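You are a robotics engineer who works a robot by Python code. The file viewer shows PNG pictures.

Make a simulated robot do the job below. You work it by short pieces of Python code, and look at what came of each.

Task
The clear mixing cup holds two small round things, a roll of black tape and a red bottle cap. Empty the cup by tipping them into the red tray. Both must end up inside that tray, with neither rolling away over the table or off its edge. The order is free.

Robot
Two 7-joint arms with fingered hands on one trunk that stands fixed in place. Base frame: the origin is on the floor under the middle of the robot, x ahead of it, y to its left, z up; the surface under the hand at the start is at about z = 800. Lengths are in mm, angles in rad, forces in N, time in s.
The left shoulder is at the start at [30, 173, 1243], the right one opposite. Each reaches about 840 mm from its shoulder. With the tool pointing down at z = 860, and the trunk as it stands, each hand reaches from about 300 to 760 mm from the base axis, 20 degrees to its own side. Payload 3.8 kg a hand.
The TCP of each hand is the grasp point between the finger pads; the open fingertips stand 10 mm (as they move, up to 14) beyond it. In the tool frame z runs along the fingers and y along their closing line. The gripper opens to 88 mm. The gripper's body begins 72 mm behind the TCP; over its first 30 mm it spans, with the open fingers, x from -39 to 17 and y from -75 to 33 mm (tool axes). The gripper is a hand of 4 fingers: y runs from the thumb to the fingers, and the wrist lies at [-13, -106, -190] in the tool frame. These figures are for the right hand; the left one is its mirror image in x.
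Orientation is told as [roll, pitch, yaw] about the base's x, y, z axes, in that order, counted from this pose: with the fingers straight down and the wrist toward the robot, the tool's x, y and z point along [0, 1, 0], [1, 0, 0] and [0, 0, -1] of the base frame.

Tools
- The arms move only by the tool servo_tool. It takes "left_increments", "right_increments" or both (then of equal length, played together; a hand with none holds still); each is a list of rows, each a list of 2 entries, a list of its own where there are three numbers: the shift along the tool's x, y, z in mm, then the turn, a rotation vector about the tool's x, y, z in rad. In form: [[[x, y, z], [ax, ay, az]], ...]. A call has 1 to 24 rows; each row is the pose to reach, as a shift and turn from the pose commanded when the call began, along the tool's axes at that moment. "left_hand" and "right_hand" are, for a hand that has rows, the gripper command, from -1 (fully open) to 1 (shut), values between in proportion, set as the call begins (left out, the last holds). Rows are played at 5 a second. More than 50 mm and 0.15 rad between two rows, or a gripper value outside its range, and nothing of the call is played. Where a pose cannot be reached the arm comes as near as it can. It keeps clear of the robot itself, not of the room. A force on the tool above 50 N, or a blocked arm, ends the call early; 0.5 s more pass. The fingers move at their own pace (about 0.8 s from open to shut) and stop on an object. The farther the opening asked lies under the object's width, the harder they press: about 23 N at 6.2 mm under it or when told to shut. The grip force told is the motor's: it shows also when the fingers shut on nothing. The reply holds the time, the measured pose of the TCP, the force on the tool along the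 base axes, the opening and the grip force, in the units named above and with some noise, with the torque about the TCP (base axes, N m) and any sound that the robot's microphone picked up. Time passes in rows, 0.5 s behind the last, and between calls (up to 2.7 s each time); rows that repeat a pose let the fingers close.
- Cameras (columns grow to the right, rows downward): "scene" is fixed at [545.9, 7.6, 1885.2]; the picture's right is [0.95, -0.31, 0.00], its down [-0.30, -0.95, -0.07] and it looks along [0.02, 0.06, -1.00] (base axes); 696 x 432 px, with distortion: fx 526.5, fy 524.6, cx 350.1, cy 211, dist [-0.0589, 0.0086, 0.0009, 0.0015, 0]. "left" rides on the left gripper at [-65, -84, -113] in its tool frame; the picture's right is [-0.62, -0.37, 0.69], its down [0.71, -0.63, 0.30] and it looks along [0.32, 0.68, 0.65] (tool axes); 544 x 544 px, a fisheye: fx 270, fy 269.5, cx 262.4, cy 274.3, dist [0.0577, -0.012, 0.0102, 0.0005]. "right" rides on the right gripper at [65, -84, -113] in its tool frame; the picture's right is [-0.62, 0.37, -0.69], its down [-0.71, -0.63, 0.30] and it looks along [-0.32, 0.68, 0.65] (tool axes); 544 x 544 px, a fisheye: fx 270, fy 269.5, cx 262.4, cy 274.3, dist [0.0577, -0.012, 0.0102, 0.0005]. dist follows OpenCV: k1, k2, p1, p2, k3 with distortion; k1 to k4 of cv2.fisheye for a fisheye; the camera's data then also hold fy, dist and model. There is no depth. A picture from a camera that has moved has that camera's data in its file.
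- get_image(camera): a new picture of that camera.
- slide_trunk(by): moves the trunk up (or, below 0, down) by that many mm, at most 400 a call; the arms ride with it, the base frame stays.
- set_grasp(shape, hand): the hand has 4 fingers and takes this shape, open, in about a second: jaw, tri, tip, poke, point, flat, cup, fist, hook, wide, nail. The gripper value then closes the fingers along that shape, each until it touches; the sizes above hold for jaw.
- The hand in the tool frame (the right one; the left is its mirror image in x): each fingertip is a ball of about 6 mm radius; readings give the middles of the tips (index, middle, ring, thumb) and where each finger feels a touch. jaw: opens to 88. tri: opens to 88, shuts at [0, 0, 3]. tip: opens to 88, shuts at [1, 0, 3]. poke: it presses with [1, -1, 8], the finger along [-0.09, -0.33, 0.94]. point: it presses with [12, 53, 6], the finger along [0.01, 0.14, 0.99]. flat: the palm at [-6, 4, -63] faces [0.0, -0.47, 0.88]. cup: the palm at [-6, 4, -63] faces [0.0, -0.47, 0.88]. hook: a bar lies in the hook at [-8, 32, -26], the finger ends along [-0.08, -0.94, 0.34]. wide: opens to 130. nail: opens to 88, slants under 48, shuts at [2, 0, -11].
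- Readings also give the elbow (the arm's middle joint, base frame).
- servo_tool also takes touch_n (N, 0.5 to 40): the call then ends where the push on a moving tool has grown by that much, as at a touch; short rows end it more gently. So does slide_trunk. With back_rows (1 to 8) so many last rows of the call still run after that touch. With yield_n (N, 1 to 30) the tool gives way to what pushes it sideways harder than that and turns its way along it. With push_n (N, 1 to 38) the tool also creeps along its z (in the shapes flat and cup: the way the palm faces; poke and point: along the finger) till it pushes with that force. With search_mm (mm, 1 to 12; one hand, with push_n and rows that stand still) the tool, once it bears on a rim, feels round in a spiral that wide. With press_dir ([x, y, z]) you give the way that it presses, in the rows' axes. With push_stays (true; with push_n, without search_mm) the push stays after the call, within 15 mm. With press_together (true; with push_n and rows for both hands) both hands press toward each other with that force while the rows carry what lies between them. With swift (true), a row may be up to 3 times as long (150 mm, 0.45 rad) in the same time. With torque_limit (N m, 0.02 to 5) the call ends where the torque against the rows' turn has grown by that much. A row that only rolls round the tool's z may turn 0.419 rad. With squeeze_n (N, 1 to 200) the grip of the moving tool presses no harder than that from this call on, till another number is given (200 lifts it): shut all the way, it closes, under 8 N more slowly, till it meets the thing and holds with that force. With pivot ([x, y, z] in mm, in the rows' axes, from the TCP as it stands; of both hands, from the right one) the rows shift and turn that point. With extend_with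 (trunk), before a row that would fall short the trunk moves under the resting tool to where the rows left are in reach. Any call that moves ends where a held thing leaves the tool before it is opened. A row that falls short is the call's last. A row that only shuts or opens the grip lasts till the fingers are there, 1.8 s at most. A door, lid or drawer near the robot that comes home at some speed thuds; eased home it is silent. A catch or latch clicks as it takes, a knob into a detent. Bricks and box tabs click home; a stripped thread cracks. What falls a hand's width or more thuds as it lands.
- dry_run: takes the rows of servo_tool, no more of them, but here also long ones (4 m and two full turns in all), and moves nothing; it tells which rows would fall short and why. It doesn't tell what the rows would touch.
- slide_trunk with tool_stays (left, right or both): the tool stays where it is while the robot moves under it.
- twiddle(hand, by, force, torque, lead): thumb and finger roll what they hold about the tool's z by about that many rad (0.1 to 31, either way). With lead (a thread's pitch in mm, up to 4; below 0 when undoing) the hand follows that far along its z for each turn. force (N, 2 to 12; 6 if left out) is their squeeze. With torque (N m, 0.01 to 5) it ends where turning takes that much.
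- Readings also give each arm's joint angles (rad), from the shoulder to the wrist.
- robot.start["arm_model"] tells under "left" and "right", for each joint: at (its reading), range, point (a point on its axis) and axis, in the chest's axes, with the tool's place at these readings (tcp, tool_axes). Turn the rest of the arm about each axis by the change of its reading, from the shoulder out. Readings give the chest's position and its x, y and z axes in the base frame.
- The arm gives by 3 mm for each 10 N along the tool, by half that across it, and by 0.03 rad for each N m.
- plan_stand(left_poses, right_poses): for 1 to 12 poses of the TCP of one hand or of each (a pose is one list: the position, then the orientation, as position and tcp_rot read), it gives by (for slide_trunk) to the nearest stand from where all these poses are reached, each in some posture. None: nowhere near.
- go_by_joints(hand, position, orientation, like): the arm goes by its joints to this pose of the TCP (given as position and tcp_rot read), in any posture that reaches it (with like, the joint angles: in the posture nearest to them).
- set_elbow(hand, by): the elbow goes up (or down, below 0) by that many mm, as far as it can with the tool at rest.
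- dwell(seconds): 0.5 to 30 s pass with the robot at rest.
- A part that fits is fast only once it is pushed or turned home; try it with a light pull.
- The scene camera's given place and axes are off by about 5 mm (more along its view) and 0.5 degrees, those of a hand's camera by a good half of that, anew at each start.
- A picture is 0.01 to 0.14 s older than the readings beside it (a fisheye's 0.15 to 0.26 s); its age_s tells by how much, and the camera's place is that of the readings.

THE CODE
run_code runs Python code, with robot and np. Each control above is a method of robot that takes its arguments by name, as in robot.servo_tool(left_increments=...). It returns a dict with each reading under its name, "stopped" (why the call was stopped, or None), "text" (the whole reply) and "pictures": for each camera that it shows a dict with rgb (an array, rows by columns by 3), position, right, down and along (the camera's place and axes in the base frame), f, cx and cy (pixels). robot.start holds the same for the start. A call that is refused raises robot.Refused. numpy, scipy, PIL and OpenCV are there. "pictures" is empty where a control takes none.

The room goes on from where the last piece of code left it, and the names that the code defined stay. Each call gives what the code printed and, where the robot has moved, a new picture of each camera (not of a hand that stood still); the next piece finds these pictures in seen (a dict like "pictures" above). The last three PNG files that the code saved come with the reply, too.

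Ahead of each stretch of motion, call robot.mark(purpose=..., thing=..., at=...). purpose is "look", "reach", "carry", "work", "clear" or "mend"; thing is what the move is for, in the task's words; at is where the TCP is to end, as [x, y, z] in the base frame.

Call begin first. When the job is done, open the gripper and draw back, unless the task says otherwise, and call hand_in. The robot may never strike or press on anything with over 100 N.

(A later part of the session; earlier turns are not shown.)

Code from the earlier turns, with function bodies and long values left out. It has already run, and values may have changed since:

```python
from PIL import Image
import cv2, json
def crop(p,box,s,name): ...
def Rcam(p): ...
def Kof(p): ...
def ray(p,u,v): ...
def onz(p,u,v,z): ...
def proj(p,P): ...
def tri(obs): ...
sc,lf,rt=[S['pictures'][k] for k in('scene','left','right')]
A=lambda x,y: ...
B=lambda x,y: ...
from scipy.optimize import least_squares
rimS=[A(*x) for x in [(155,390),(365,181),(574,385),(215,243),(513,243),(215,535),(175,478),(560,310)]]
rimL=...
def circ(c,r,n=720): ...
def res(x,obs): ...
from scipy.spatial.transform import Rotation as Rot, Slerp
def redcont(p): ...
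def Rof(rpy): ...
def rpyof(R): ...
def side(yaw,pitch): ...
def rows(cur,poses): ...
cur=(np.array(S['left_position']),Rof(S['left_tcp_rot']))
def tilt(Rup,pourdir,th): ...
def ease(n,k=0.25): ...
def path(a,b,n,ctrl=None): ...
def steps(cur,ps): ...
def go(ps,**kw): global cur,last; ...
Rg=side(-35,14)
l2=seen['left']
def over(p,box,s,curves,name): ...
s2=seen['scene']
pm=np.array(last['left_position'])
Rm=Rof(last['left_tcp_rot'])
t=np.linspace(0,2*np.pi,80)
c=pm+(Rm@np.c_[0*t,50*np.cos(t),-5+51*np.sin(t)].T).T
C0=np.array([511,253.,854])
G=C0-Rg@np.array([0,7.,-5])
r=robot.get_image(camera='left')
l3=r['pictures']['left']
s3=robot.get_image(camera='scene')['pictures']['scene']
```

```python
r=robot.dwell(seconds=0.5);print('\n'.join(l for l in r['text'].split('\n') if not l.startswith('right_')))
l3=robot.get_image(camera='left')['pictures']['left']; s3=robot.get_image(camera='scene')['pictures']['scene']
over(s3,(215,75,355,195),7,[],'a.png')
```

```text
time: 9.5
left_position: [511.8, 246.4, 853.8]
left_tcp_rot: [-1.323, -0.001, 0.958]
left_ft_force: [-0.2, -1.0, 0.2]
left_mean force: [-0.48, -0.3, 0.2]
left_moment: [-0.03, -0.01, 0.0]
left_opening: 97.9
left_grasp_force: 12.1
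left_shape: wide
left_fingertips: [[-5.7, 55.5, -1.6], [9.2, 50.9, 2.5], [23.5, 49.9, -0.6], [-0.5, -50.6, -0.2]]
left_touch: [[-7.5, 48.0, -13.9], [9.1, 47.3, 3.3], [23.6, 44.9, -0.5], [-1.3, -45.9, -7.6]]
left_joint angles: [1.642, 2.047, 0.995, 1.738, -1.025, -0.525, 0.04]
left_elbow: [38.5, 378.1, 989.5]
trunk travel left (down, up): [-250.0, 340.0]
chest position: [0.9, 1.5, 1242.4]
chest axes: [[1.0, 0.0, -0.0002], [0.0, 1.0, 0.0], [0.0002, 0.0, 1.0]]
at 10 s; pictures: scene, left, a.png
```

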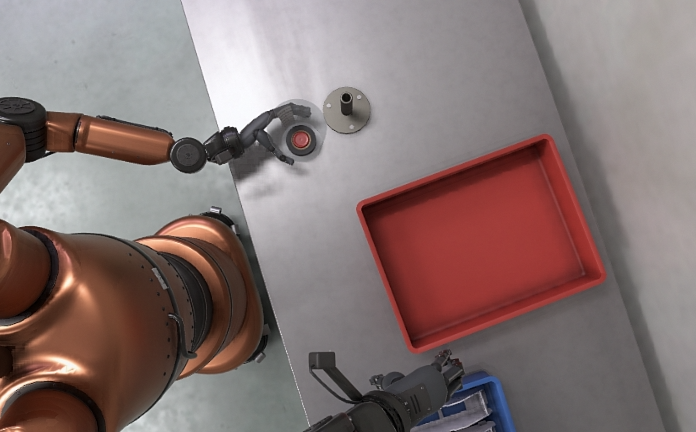

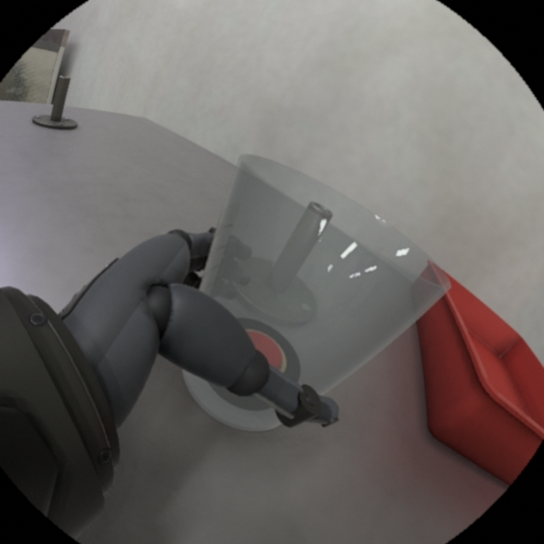

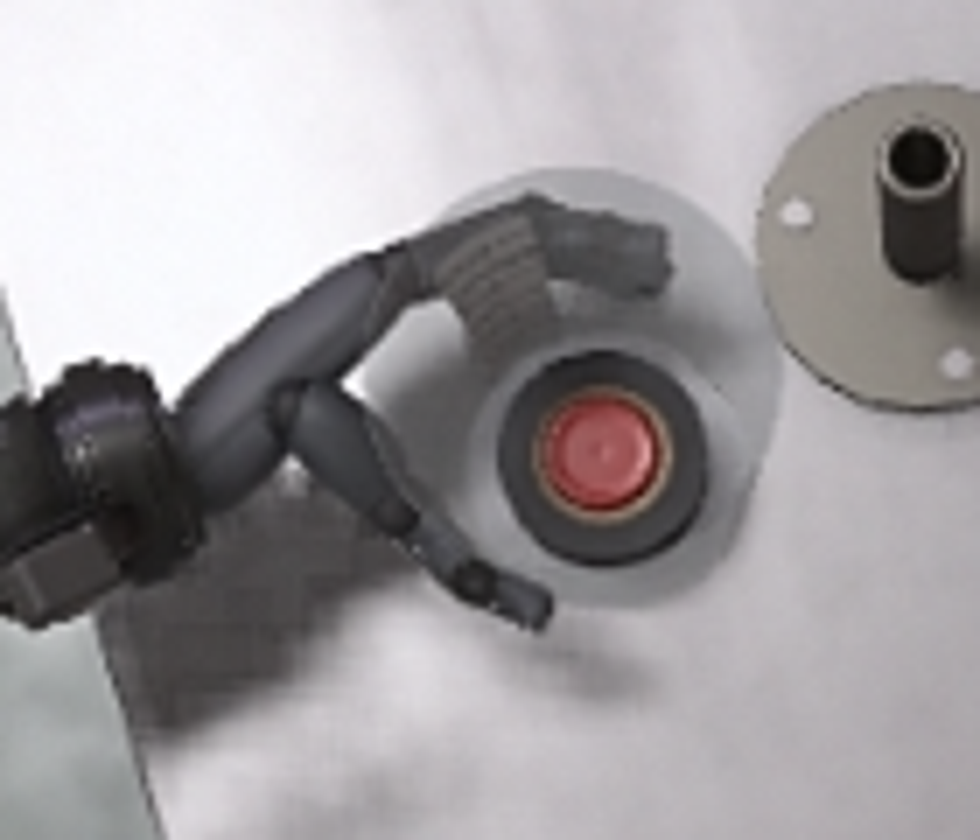

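```python
pm=np.array(r['left_position']); Rm=Rof(r['left_tcp_rot'])
over(l3,(160,135,460,445),3,[circ([517.5,244.5,923],55.5,90),circ([516,245,800],44,90)],'b.png')
rimT=Rm.T@(np.array([517.5,244.5,923])-pm); upT=Rm.T@np.array([0,0,1.]); print(rimT,upT)
e1=np.array([0,1.,0]); e1-=upT*(e1@upT); e1/=np.linalg.norm(e1); e2=np.cross(upT,e1)
tt=np.linspace(0,2*np.pi,48,endpoint=False)
cupT=np.vstack([rimT-upT*h+(55.5-11.5*h/123)*(np.outer(np.cos(tt),e1)+np.outer(np.sin(tt),e2)) for h in np.linspace(0,123,8)])
parts={'cam':([-68,-92,-122],27),'cable':([-65,-105,-145],12),'wrist':([13,-106,-190],58),'flange':([13,-55,-122],44),'palm':([10,-10,-85],34),'thumb':([0,-51,-5],10),'thumb2':([3,-38,-47],12),'ring':([24,52,-5],10)}
a=np.radians(2.6); Rt=np.array([[np.cos(a),-np.sin(a)],[np.sin(a),np.cos(a)]])
def clear(P):
    P=np.atleast_2d(P); q=(P[:,:2]-[790,-61])@Rt
    def sd(hx,hy):
        d=np.abs(q)-[hx,hy]; return np.linalg.norm(np.maximum(d,0),axis=1)+np.minimum(d.max(1),0)
    dh=np.maximum(np.maximum(sd(207,157),-sd(185,135)),0)
    wall=np.hypot(dh,np.maximum(P[:,2]-876,0))
    post=np.hypot(np.maximum(np.hypot(P[:,0]-624.8,P[:,1]-280.6)-12,0),np.maximum(P[:,2]-899,0))
    return wall.min(),post.min(),(P[:,2]-804).min()
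def report(ps):
    for p,R in ps:
        cl=np.array(clear(p+cupT@R.T)); h={k:min(clear(p+R@np.array(c)))-rad for k,(c,rad) in parts.items()}; k=min(h,key=h.get)
        print(p.round(),'tilt %.0f'%np.degrees(np.arccos(np.clip((R@upT)[2],-1,1))),'cup wall/post/floor',cl.round(),k,round(h[k]))
YAW,PD=-62,-95
Ru=side(YAW,14); pd=np.array([np.cos(np.radians(PD)),np.sin(np.radians(PD)),0])
lipT=rimT+Ru.T@pd*55.5
from scipy.interpolate import PchipInterpolator
lipf=PchipInterpolator([30,60,85,105,135],[[715,-35,985],[730,-50,925],[735,-55,873],[735,-55,853],[735,-50,848]])
def pour(th):
    R=tilt(Ru,PD,th); return (lipf(th)-R@lipT,R)
def carry(a,b,n,c1,c2):
    sl=Slerp([0,1],Rot.from_matrix([a[1],b[1]])); out=[]
    for s in ease(n):
        u=np.clip((s-.15)/.85,0,1); u=u*u*(3-2*u)
        out.append(((1-s)**3*a[0]+3*s*(1-s)**2*np.array(c1)+3*s*s*(1-s)*np.array(c2)+s**3*b[0],sl(u).as_matrix()))
    return out
cp=carry(cur,pour(30),17,cur[0]+[0,0,150],[600,130,985]); report(cp); print(steps(cur,cp))
pp=[pour(th) for th in np.linspace(30,135,15)[1:]]; report(pp)
print(robot.dry_run(left_increments=rows(cur,cp[1::2]+[cp[-1]]+pp))['text'])
```

```text
[-68.49627563   1.79331379 -11.39228906] [-0.96945478  0.001      -0.24526807]
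[511. 244. 857.] tilt 0 cup wall/post/floor [116.  50.  -1.] ring 21
[511. 244. 869.] tilt 0 cup wall/post/floor [116.  50.  11.] ring 33
[513. 242. 887.] tilt 0 cup wall/post/floor [116.  51.  29.] ring 51
[517. 237. 909.] tilt 0 cup wall/post/floor [112.  52.  51.] ring 65
[524. 229. 931.] tilt 1 cup wall/post/floor [104.  52.  72.] ring 58
[534. 217. 947.] tilt 2 cup wall/post/floor [93. 50. 88.] ring 54
[547. 203. 960.] tilt 5 cup wall/post/floor [82. 50. 98.] ring 55
[562. 186. 968.] tilt 9 cup wall/post/floor [ 70.  55. 104.] ring 61
[579. 168. 973.] tilt 13 cup wall/post/floor [ 59.  64. 106.] ring 73
[599. 149. 975.] tilt 17 cup wall/post/floor [ 46.  76. 106.] ring 90
[620. 129. 974.] tilt 21 cup wall/post/floor [ 35.  92. 103.] thumb 82
[643. 108. 971.] tilt 25 cup wall/post/floor [ 27. 111.  99.] thumb 76
[668.  88. 967.] tilt 27 cup wall/post/floor [ 21. 132.  93.] thumb 70
[689.  71. 962.] tilt 29 cup wall/post/floor [ 20. 152.  88.] thumb 66
[705.  60. 958.] tilt 30 cup wall/post/floor [ 21. 167.  84.] thumb 66
[715.  53. 955.] tilt 30 cup wall/post/floor [ 22. 177.  81.] thumb 66
[718.  51. 955.] tilt 30 cup wall/post/floor [ 22. 180.  80.] thumb 66
(np.float64(32.40923843169263), 0.09660307661229134)
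[723.  49. 951.] tilt 37 cup wall/post/floor [ 17. 181.  76.] thumb 61
[727.  47. 948.] tilt 45 cup wall/post/floor [ 12. 183.  72.] thumb 57
[731.  44. 945.] tilt 52 cup wall/post/floor [  8. 186.  70.] thumb 53
[733.  40. 942.] tilt 60 cup wall/post/floor [  5. 190.  69.] thumb 50
[735.  35. 937.] tilt 67 cup wall/post/floor [  2. 195.  68.] thumb 47
[737.  28. 930.] tilt 75 cup wall/post/floor [  1. 200.  66.] thumb 45
[737.  22. 926.] tilt 82 cup wall/post/floor [  1. 206.  68.] thumb 45
[737.  14. 926.] tilt 90 cup wall/post/floor [  4. 212.  62.] thumb 49
[736.   6. 926.] tilt 97 cup wall/post/floor [ 11. 218.  54.] cam 45
[735.  -3. 928.] tilt 105 cup wall/post/floor [ 23. 226.  49.] cam 35
[734. -13. 932.] tilt 112 cup wall/post/floor [ 37. 234.  47.] cam 25
[733. -23. 935.] tilt 120 cup wall/post/floor [ 51. 243.  45.] cam 15
[732. -33. 937.] tilt 127 cup wall/post/floor [ 64. 253.  44.] cam 4
[731. -43. 939.] tilt 135 cup wall/post/floor [ 71. 264.  44.] cam -7
left hand would fall short: row 23 (row 23: the arm is stretched; short by 9.0 mm and 0.122 rad; the last pose is in reach with the trunk moved by -50.0 mm; with extend_with the robot looks for a place from which the rows are in reach)
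left fingertips at the last pose, as now bent (base frame): [[775.0, -72.0, 958.0], [773.0, -58.0, 966.0], [770.0, -52.0, 979.0], [691.0, -19.0, 921.0]]
at 10 s; pictures: scene, b.png
```

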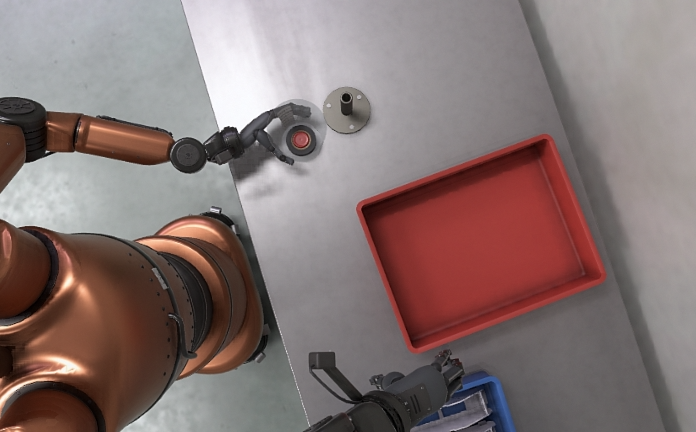

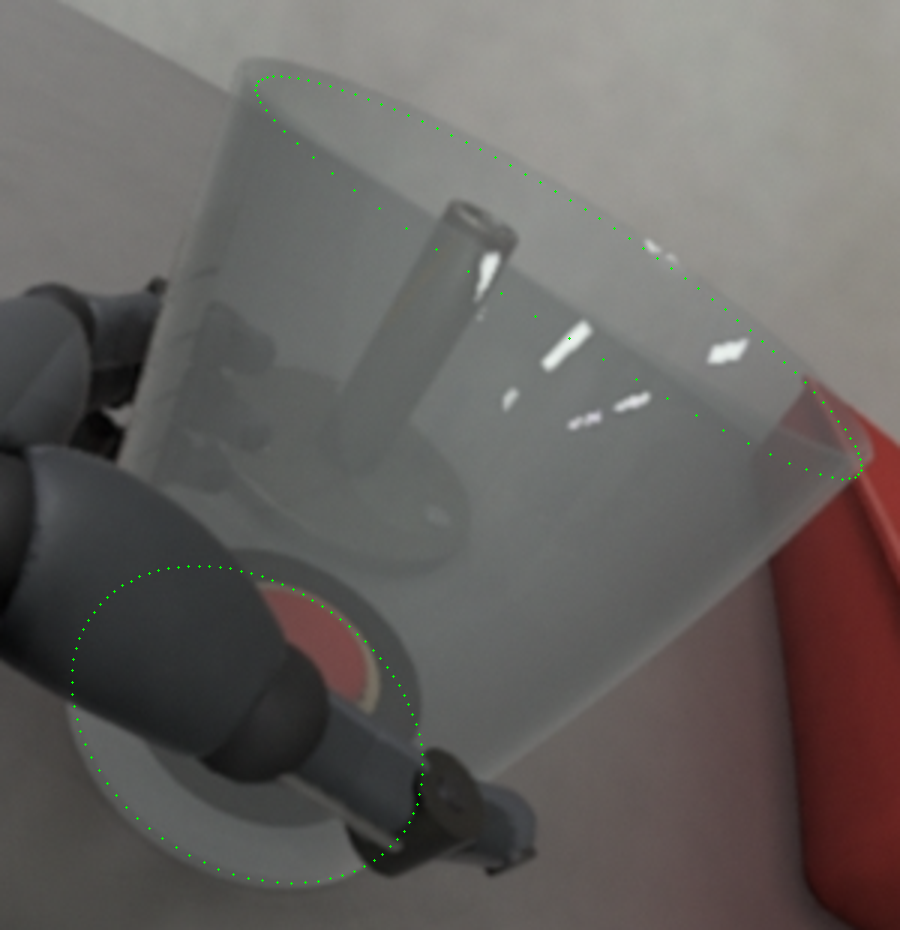

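```python
RR=58; rimT=Rm.T@(np.array([517,245,925])-pm)
cupT=np.vstack([rimT-upT*h+(RR-(RR-45)*h/125)*(np.outer(np.cos(tt),e1)+np.outer(np.sin(tt),e2)) for h in np.linspace(0,125,8)])
sh=np.array([30.7,175,1242.5])
def mk(YAW,PD,lx,ly):
    Ru=side(YAW,14); pd=np.array([np.cos(np.radians(PD)),np.sin(np.radians(PD)),0]); lipT=rimT+Ru.T@pd*RR
    L=np.array([lx,ly,0.])
    lipf=PchipInterpolator([30,60,85,105,135],[L+[0,0,1002]-pd*0,L+[0,0,947]+pd*15,L+[0,0,892]+pd*15,L+[0,0,860]+pd*10,L+[0,0,855]])
    def pour(th):
        R=tilt(Ru,PD,th); return (lipf(th)-R@lipT,R)
    return pour
out=[]
for YAW in(-55,-65,-75,-85,-95):
  for phi in(-10,-18,-25,-33):
    for lx in(710,735,760):
      for ly in(-25,-50):
        f=mk(YAW,YAW+phi,lx,ly); ps=[f(t) for t in(30,50,70,85,100,120,135)]
        cw=min(clear(p+cupT@R.T)[0] for p,R in ps); hc=min(min(clear(p+R@np.array(c)))-rad for p,R in ps for c,rad in parts.values())
        sw=max(np.linalg.norm(p+R@[13,-106,-190]-sh) for p,R in ps)
        if sw<615 and min(cw,hc)>12: out.append((YAW,phi,lx,ly,round(cw),round(hc),round(sw)))
for o in out: print(o)
```

```text
(-75, -25, 710, -25, 18, 21, 601)
(-75, -25, 710, -50, 21, 21, 613)
(-75, -33, 710, -25, 18, 15, 576)
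(-75, -33, 710, -50, 23, 16, 583)
(-85, -18, 710, -25, 18, 30, 607)
(-85, -25, 710, -25, 18, 25, 601)
(-85, -25, 710, -50, 24, 26, 600)
(-85, -33, 710, -25, 18, 17, 613)
(-85, -33, 710, -50, 27, 18, 612)
at 10 s; pictures: none, as the robot has not moved
```

```python
pour=mk(-77,-103,710,-42)
cp=carry(cur,pour(30),18,cur[0]+[0,0,150],[590,130,1000]); report(cp); print(steps(cur,cp))
pp=[pour(th) for th in np.linspace(30,135,15)[1:]]; report(pp)
d=robot.dry_run(left_increments=rows(cur,cp[1::2]+pp));print(d['text'])
if 'every row is in reach' in d['text'] and steps(cur,cp)[1]<.15:
    robot.mark(purpose='carry',thing='clear mixing cup',at=cp[-1][0].round().tolist())
    go(cp)
```

```text
[511. 244. 856.] tilt 0 cup wall/post/floor [115.  48.  -1.] ring 20
[511. 244. 867.] tilt 0 cup wall/post/floor [115.  49.   9.] ring 31
[512. 243. 884.] tilt 0 cup wall/post/floor [115.  50.  26.] ring 47
[515. 239. 904.] tilt 0 cup wall/post/floor [113.  51.  46.] ring 67
[521. 231. 927.] tilt 0 cup wall/post/floor [106.  51.  69.] ring 61
[529. 221. 945.] tilt 2 cup wall/post/floor [97. 51. 86.] ring 57
[539. 208. 960.] tilt 4 cup wall/post/floor [87. 51. 99.] ring 57
[552. 193. 971.] tilt 7 cup wall/post/floor [ 77.  55. 108.] ring 63
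[568. 177. 979.] tilt 11 cup wall/post/floor [ 68.  63. 113.] ring 74
[585. 159. 984.] tilt 15 cup wall/post/floor [ 59.  75. 116.] ring 90
[604. 140. 986.] tilt 19 cup wall/post/floor [ 50.  89. 116.] thumb 100
[626. 120. 986.] tilt 22 cup wall/post/floor [ 43. 105. 114.] thumb 95
[650. 100. 984.] tilt 26 cup wall/post/floor [ 39. 124. 111.] thumb 91
[676.  80. 981.] tilt 28 cup wall/post/floor [ 35. 145. 107.] thumb 87
[697.  65. 977.] tilt 29 cup wall/post/floor [ 35. 164. 102.] thumb 83
[713.  54. 974.] tilt 30 cup wall/post/floor [ 36. 179.  99.] thumb 82
[723.  48. 972.] tilt 30 cup wall/post/floor [ 37. 188.  97.] thumb 82
[726.  45. 971.] tilt 30 cup wall/post/floor [ 37. 191.  96.] thumb 82
(np.float64(32.83102639248116), 0.11525959077763843)
[726.  43. 970.] tilt 37 cup wall/post/floor [ 34. 191.  94.] thumb 79
[725.  40. 969.] tilt 45 cup wall/post/floor [ 31. 192.  93.] thumb 77
[724.  37. 967.] tilt 52 cup wall/post/floor [ 28. 193.  92.] thumb 74
[724.  34. 965.] tilt 60 cup wall/post/floor [ 24. 195.  92.] thumb 71
[723.  31. 960.] tilt 67 cup wall/post/floor [ 21. 196.  91.] thumb 66
[722.  27. 954.] tilt 75 cup wall/post/floor [ 18. 198.  89.] thumb 61
[721.  21. 948.] tilt 82 cup wall/post/floor [ 18. 202.  89.] thumb 58
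[719.  14. 944.] tilt 90 cup wall/post/floor [ 20. 206.  78.] thumb 57
[718.   8. 938.] tilt 97 cup wall/post/floor [ 22. 210.  64.] thumb 56
[716.   1. 938.] tilt 105 cup wall/post/floor [ 30. 216.  56.] thumb 60
[714.  -8. 942.] tilt 112 cup wall/post/floor [ 43. 223.  54.] cam 52
[712. -16. 945.] tilt 120 cup wall/post/floor [ 48. 232.  52.] cam 42
[710. -25. 947.] tilt 127 cup wall/post/floor [ 46. 241.  51.] cam 32
[708. -34. 949.] tilt 135 cup wall/post/floor [ 44. 252.  51.] cam 21
every row is in reach
left fingertips at the last pose, as now bent (base frame): [[751.0, -66.0, 964.0], [751.0, -53.0, 973.0], [749.0, -47.0, 985.0], [667.0, -9.0, 935.0]]
time: 13.5
left_position: [726.3, 46.0, 972.4]
left_tcp_rot: [-0.848, -0.222, 0.169]
left_ft_force: [0.0, 0.7, -1.1]
left_moment: [-0.02, 0.0, -0.01]
left_opening: 93.4
left_grasp_force: 12.4
left_shape: wide
left_fingertips: [[-3.8, 53.8, -0.8], [9.1, 47.8, 4.9], [23.0, 46.7, 1.3], [0.9, -50.4, 0.2]]
left_touch: [[-6.0, 46.0, -12.4], [9.3, 45.5, 3.3], [22.9, 43.3, 0.1], [0.4, -45.7, -9.0]]
left_joint angles: [0.511, 1.559, 0.876, 1.051, -0.368, -0.049, -0.216]
left_elbow: [325.4, 291.7, 1179.7]
left joints allow a turn about the tool's z of: [0.698, -1.396]
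trunk travel left (down, up): [-250.0, 340.0]
chest position: [1.2, 1.5, 1242.0]
chest axes: [[1.0, 0.0, -0.0004], [0.0, 1.0, 0.0], [0.0004, 0.0, 1.0]]
stopped None aim [726.3  45.4 971.1] [-0.848 -0.221  0.173]
at 13 s; pictures: scene, left
```

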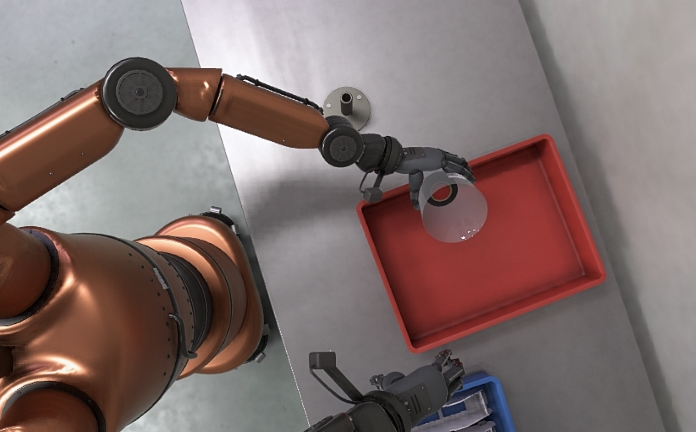

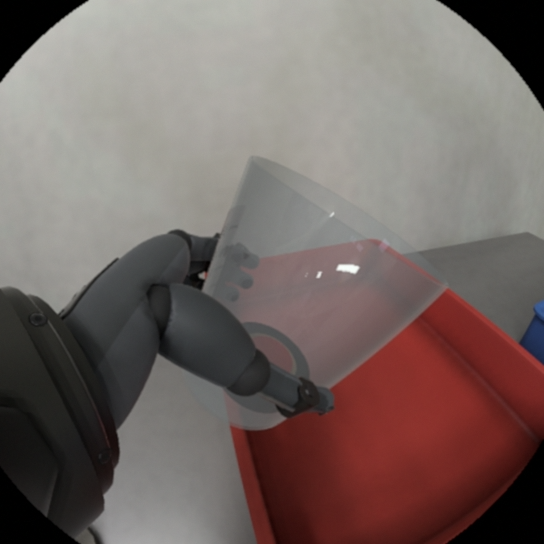

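```python
l4=seen['left']; s4=seen['scene']; p4=np.array(last['left_position']); R4=Rof(last['left_tcp_rot'])
W=lambda X,p=p4,R=R4:p+X@R.T
over(l4,(160,135,460,445),3,[W(cupT[:48]),W(cupT[-48:])],'a.png')
over(l3,(160,135,460,445),3,[W(cupT[:48],pm,Rm),W(cupT[-48:],pm,Rm)],'b.png')
over(s4,(390,125,510,255),7,[W(cupT[:48]),W(cupT[-48:])],'c.png')
```

```text
at 13 s; pictures: a.png, b.png, c.png
```

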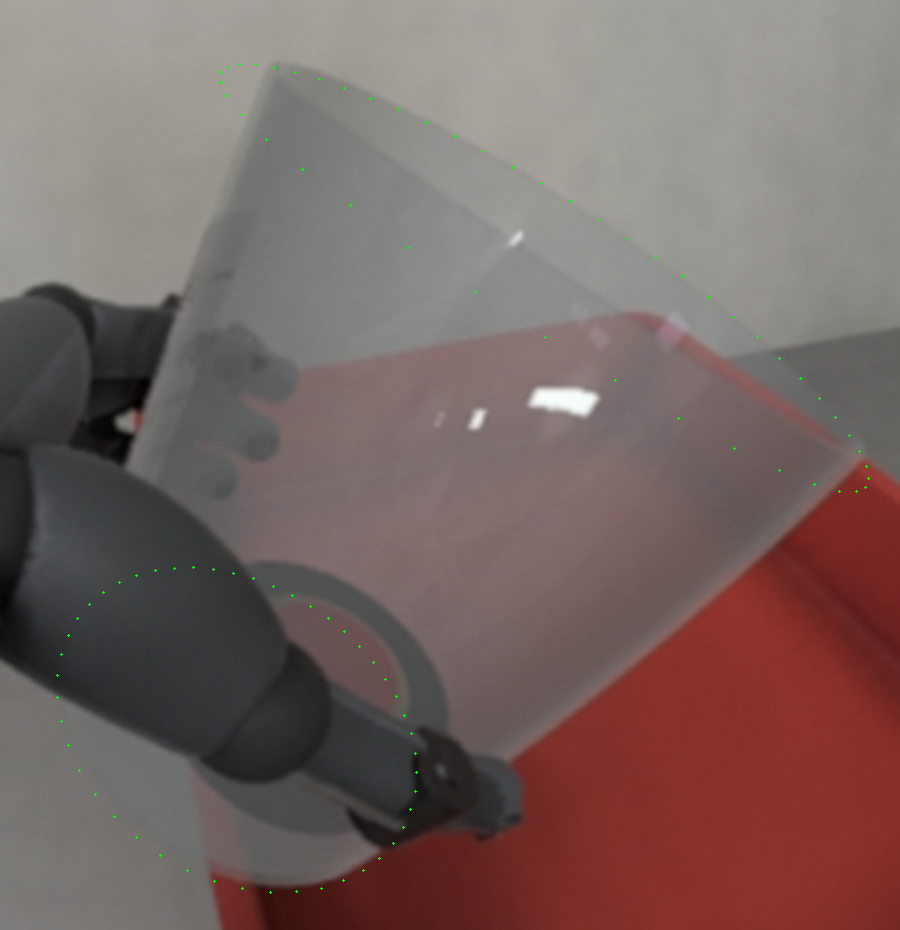

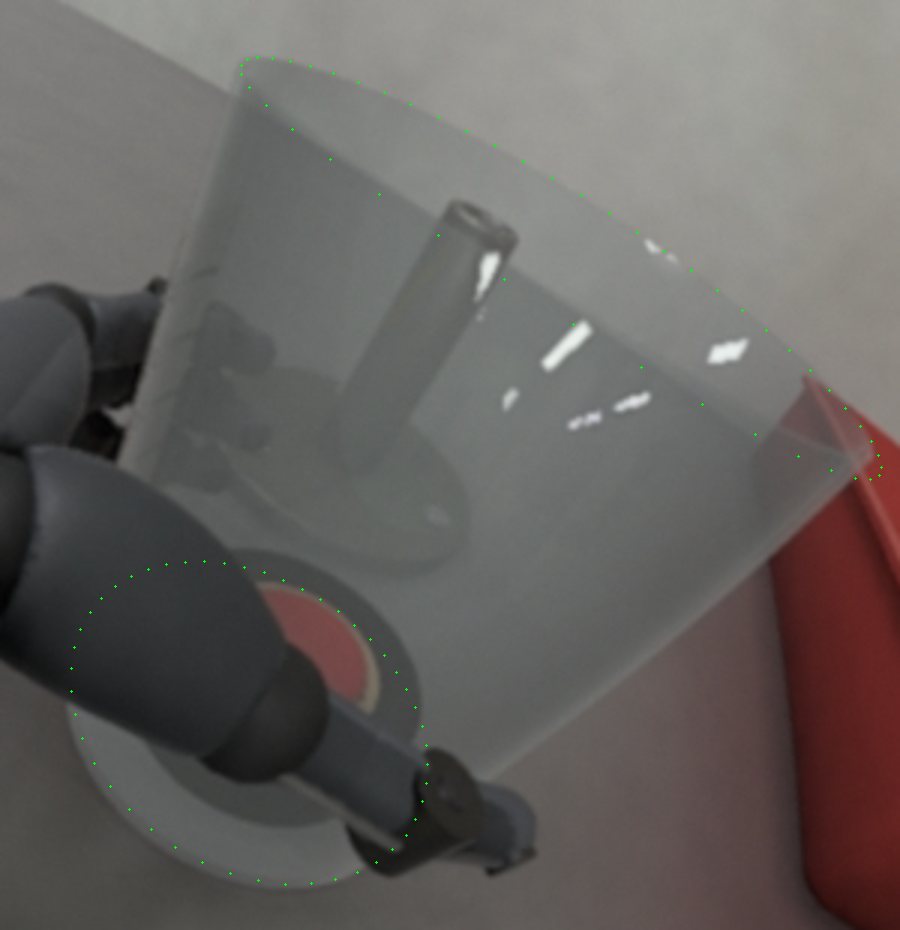

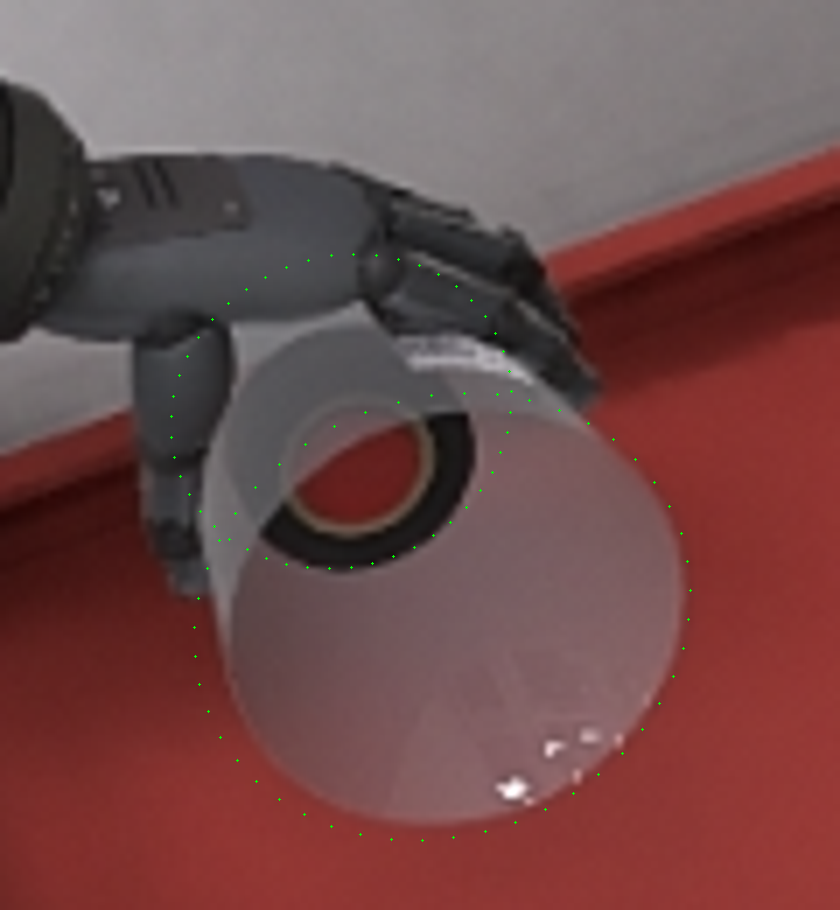

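```python
r=robot.dwell(seconds=1.0);print('\n'.join(l for l in r['text'].split('\n') if l.startswith('left_') or l.startswith('time')))
l5=robot.get_image(camera='left')['pictures']['left']
over(l5,(160,135,460,445),3,[W(cupT[:48]),W(cupT[-48:])],'a.png')
dd=np.clip(128+4*(cv2.GaussianBlur(l5['rgb'].astype(float)-l4['rgb'].astype(float),(0,0),0.8)),0,255).astype(np.uint8)
Image.fromarray(dd[135:445,160:460]).resize((900,930)).save('b.png')
```

```text
time: 14.5
left_position: [726.7, 46.0, 972.7]
left_tcp_rot: [-0.848, -0.222, 0.171]
left_ft_force: [0.2, -0.8, -1.3]
left_mean force: [-0.06, -0.17, -0.79]
left_moment: [0.02, -0.04, -0.02]
left_opening: 93.5
left_grasp_force: 12.1
left_shape: wide
left_fingertips: [[-5.9, 52.4, 0.5], [9.1, 47.8, 4.9], [23.0, 46.7, 1.3], [-0.2, -51.5, 0.2]]
left_touch: [[-7.6, 47.8, -10.7], [8.6, 44.1, 4.1], [23.4, 42.5, 0.4], [-1.5, -45.9, -9.3]]
left_joint angles: [0.51, 1.559, 0.876, 1.049, -0.367, -0.049, -0.215]
left_elbow: [326.8, 292.2, 1177.7]
at 14 s; pictures: scene, a.png, b.png
```

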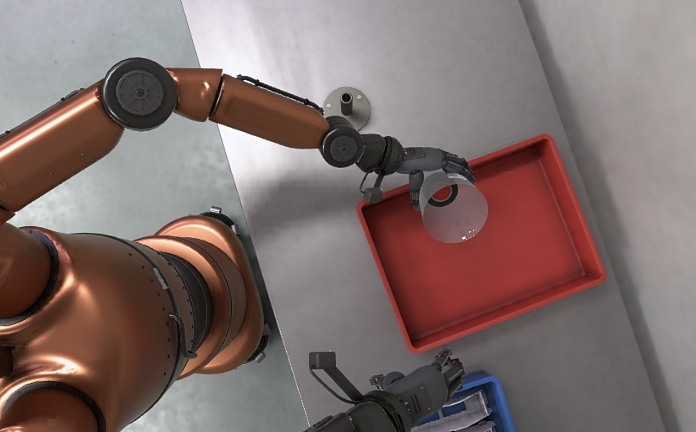

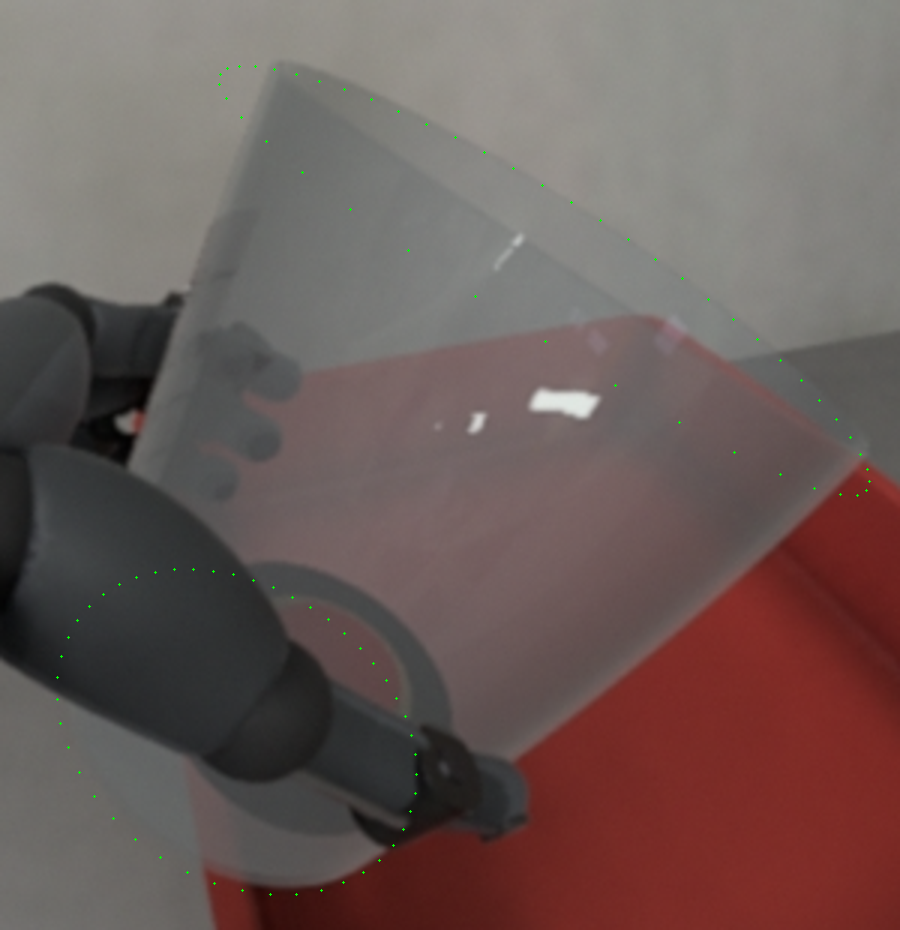

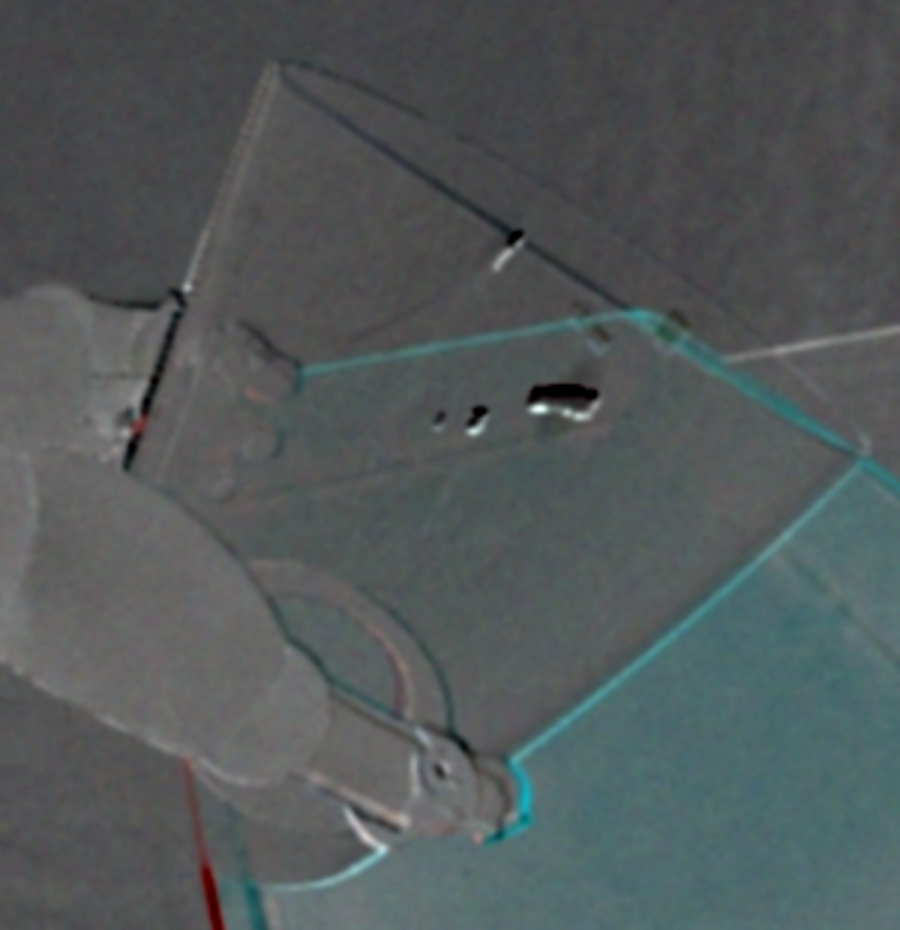

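```python
st=[3,6,8,8,8,8,7,6,5,4.5,4.5,4.5,4.5,4.5,4.5,4.5,4,3,2]
ths=30+np.cumsum(st); print(ths)
pp=[pour(t) for t in ths]; print(steps(cur,pp))
d=robot.dry_run(left_increments=rows(cur,pp));print(d['text'])
if 'every row is in reach' in d['text']:
    robot.mark(purpose='work',thing='clear mixing cup, tipping the tape and the cap into the red tray',at=pp[-1][0].round().tolist())
    go(pp)
```

```text
[ 33.   39.   47.   55.   63.   71.   78.   84.   89.   93.5  98.  102.5
 107.  111.5 116.  120.5 124.5 127.5 129.5]
(np.float64(7.554013490854196), 0.1396263401595465)
every row is in reach
left fingertips at the last pose, as now bent (base frame): [[752.0, -55.0, 963.0], [751.0, -42.0, 971.0], [749.0, -35.0, 983.0], [668.0, -3.0, 932.0]]
time: 18.7
left_position: [711.8, -26.7, 949.1]
left_tcp_rot: [0.988, -0.348, -0.529]
left_ft_force: [-0.3, 0.1, 0.3]
left_moment: [-0.02, 0.0, 0.01]
left_opening: 97.1
left_grasp_force: 12.1
left_shape: wide
left_fingertips: [[-5.1, 52.5, -1.6], [9.1, 47.8, 4.9], [23.0, 46.7, 1.3], [-0.1, -49.1, 0.0]]
left_touch: [[-6.6, 47.3, -10.0], [9.2, 44.1, 4.7], [22.9, 42.9, 0.7], [-1.1, -45.0, -9.4]]
left_joint angles: [-0.552, 1.723, -0.461, 0.873, 1.136, -0.796, -1.504]
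left_elbow: [307.8, 4.3, 1218.5]
left joints allow a turn about the tool's z of: [0.524, -0.349]
trunk travel left (down, up): [-250.0, 340.0]
chest position: [-0.1, 0.1, 1239.7]
chest axes: [[1.0, 0.0, -0.0004], [0.0, 1.0, 0.0001], [0.0004, -0.0001, 1.0]]
stopped None aim [709.4 -27.7 947.9] [ 0.987 -0.345 -0.528]
at 19 s; pictures: scene, left
```

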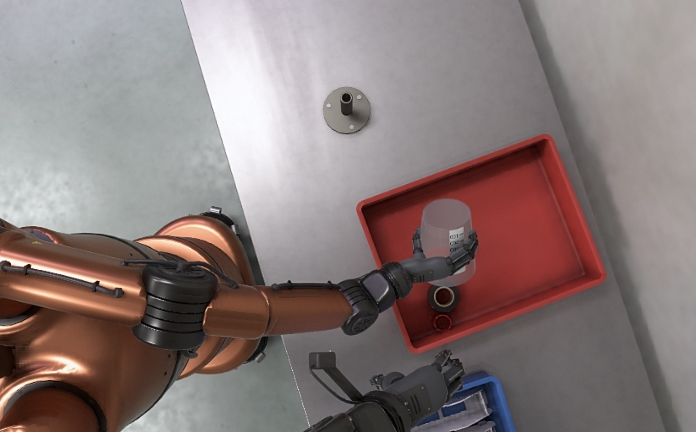

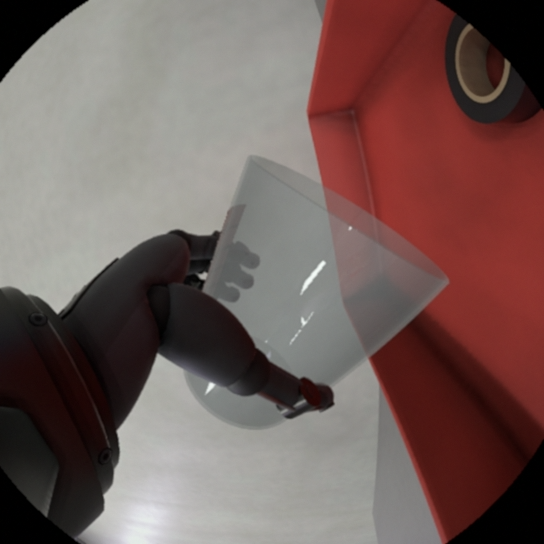

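```python
s6=robot.get_image(camera='scene')['pictures']['scene']; l6=robot.get_image(camera='left')['pictures']['left']
over(s6,(385,190,515,360),6,[],'a.png')
over(l6,(160,135,460,445),3,[],'b.png')
im=Image.fromarray(np.clip((l3['rgb'].astype(float)-60)*2.5,0,255).astype(np.uint8)).crop((160,135,460,445)).resize((900,930),Image.BICUBIC); im.save('c.png')
```

```text
at 19 s; pictures: a.png, b.png, c.png
```

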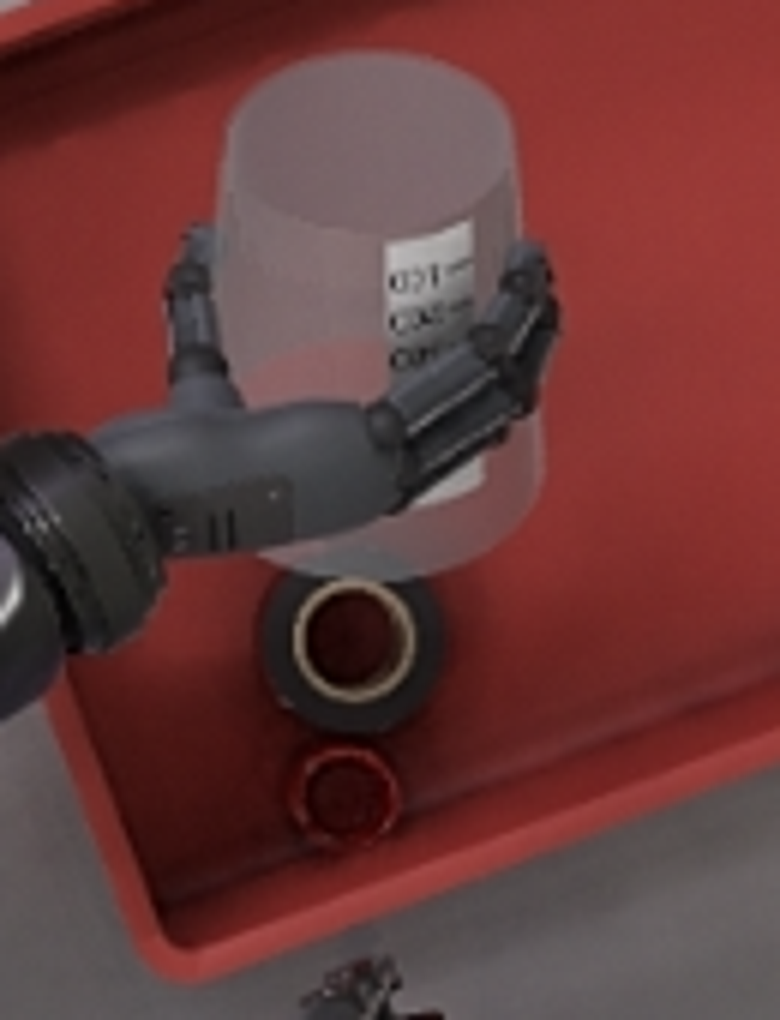

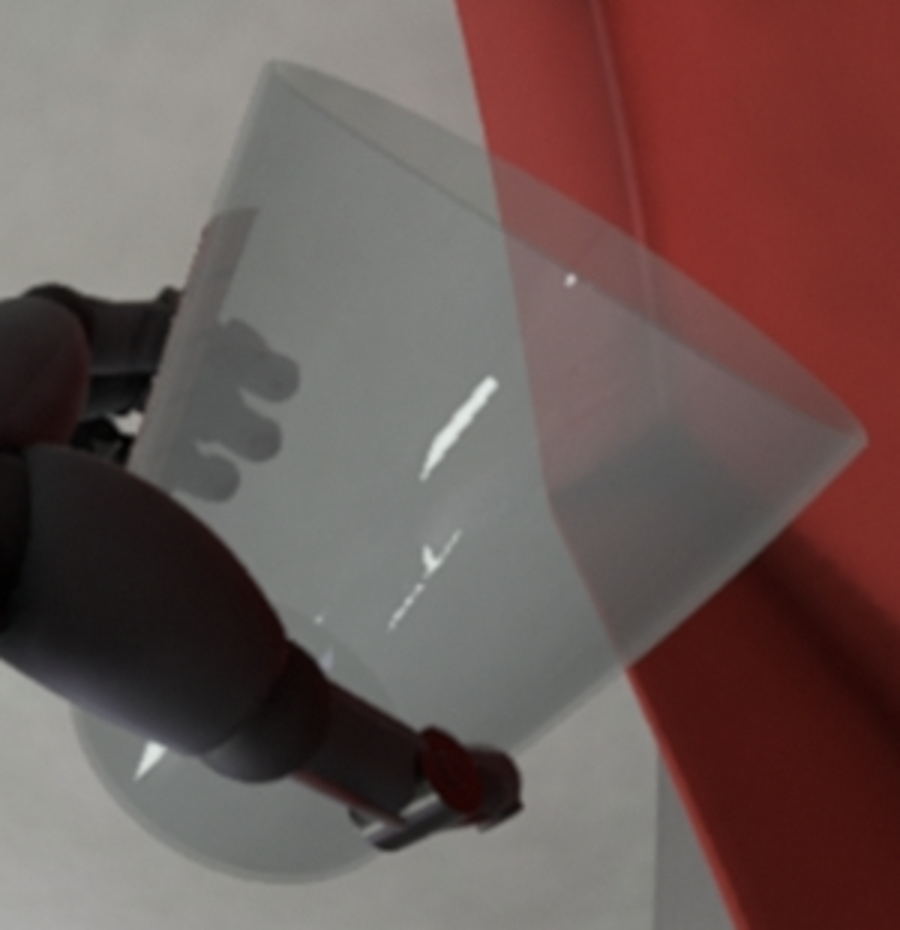

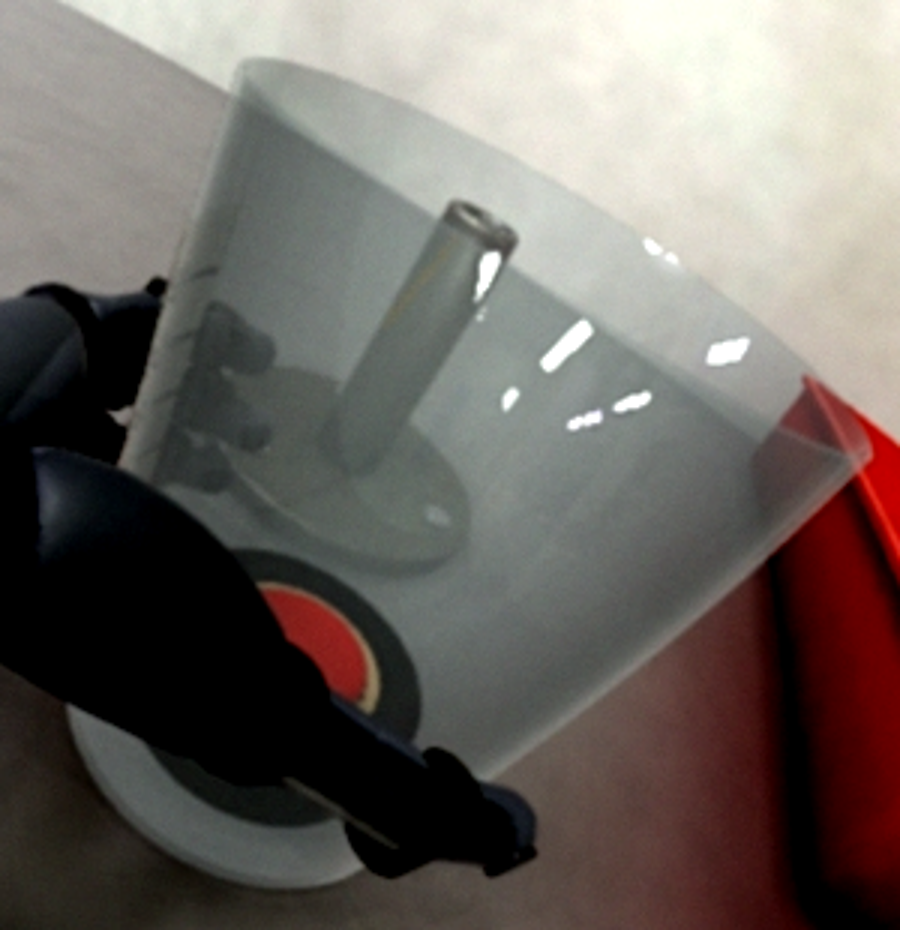

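```python
Cc=lambda L:np.array([(160+(x+.5)/3-.5,135+(y+.5)/3-.5) for x,y in L])
rim3=Cc([(238,70),(265,58),(350,82),(450,123),(550,177),(750,318),(872,452),(855,464),(300,135),(400,197),(600,328),(700,396),(800,446)])
bas3=Cc([(67,712),(95,785),(150,843),(220,878),(290,888),(345,877)])
rim6=Cc([(275,61),(350,85),(450,131),(550,188),(650,251),(750,325),(830,392),(866,437),(330,113),(420,174),(500,227),(620,306),(720,372),(800,420)])
bas6=Cc([(72,712),(95,775),(150,837),(220,874),(290,884),(345,874),(330,640),(390,700)])
rimL2=np.array([(260+(x+.5)/5-.5,245+(y+.5)/5-.5) for x,y in [(400,85),(352,120),(355,190),(430,312),(600,474),(720,553),(830,587),(904,535),(870,420),(790,320),(620,175)]])
def toolcam(l,p,R):
    q=dict(l); q['position']=R.T@(l['position']-p)
    for k in('right','down','along'): q[k]=R.T@l[k]
    return q
lt=toolcam(l3,pm,Rm)
def circ3(c,u,rad,n=1500):
    a=np.cross(u,[0,1,0.3]);a/=np.linalg.norm(a);b=np.cross(u,a);t=np.linspace(0,2*np.pi,n)
    return c+rad*(np.outer(np.cos(t),a)+np.outer(np.sin(t),b))
def dist(cam,pts,curve):
    q=proj(cam,curve); o=[]
    for x in pts:
        i=np.argmin(((q[:-1]-x)**2).sum(1)); t=q[i+1]-q[i]; t/=np.linalg.norm(t); o.append(t[0]*(x-q[i])[1]-t[1]*(x-q[i])[0])
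    return o
def uof(a,b): u=upT+a*e1+b*e2; return u/np.linalg.norm(u)
def f(x):
    r1,r0,h=x[:3]; c0=x[3:6]; b3=x[6:9]; u3=uof(*x[9:11]); b6=x[11:14]; u6=uof(*x[14:16]); Z=np.array([0,0,1.])
    return np.r_[dist(l2,rimL2,circ3(c0+Z*h,Z,r1)),np.array(dist(lf,rimL,circ3(c0+Z*h,Z,r1)))*.5,np.array(dist(sc,rimS,circ3(c0+Z*h,Z,r1)))*.3,
      dist(lt,rim3,circ3(b3+u3*h,u3,r1)),dist(lt,bas3,circ3(b3,u3,r0)),dist(lt,rim6,circ3(b6+u6*h,u6,r1)),dist(lt,bas6,circ3(b6,u6,r0)),(c0[2]-800)*.5,((pm+Rm@b3)[2]-c0[2]),x[9]*20,x[10]*20]
bT=rimT-upT*125
q=least_squares(f,np.r_[57,45,124,511,253,800,bT,0,0,bT,0,0],diff_step=None); x=q.x
print(x.round(3),np.abs(q.fun).mean(),np.abs(q.fun).max())
b6=x[11:14];u6=uof(*x[14:16]); print('tilt at grip',np.degrees(np.hypot(*x[9:11])),'now',np.degrees(np.hypot(*x[14:16])),u6)
over(lt|{'rgb':l6['rgb']},(160,135,460,445),3,[circ3(b6,u6,x[1],90),circ3(b6+u6*x[2],u6,x[0],90)],'a.png')
```

```text
[ 5.58200e+01  4.26410e+01  1.26718e+02  5.08294e+02  2.53452e+02
  7.97480e+02  5.29820e+01 -5.83000e-01  1.48880e+01  1.00000e-02
 -2.00000e-03  5.28060e+01 -7.15000e-01  1.53970e+01  3.00000e-02
 -3.80000e-02] 0.5345572069979934 1.6573217011742134
tilt at grip 0.5797987024454352 now 2.7765683928808946 [-0.97765677  0.03073612 -0.20794839]
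at 19 s; pictures: a.png
```

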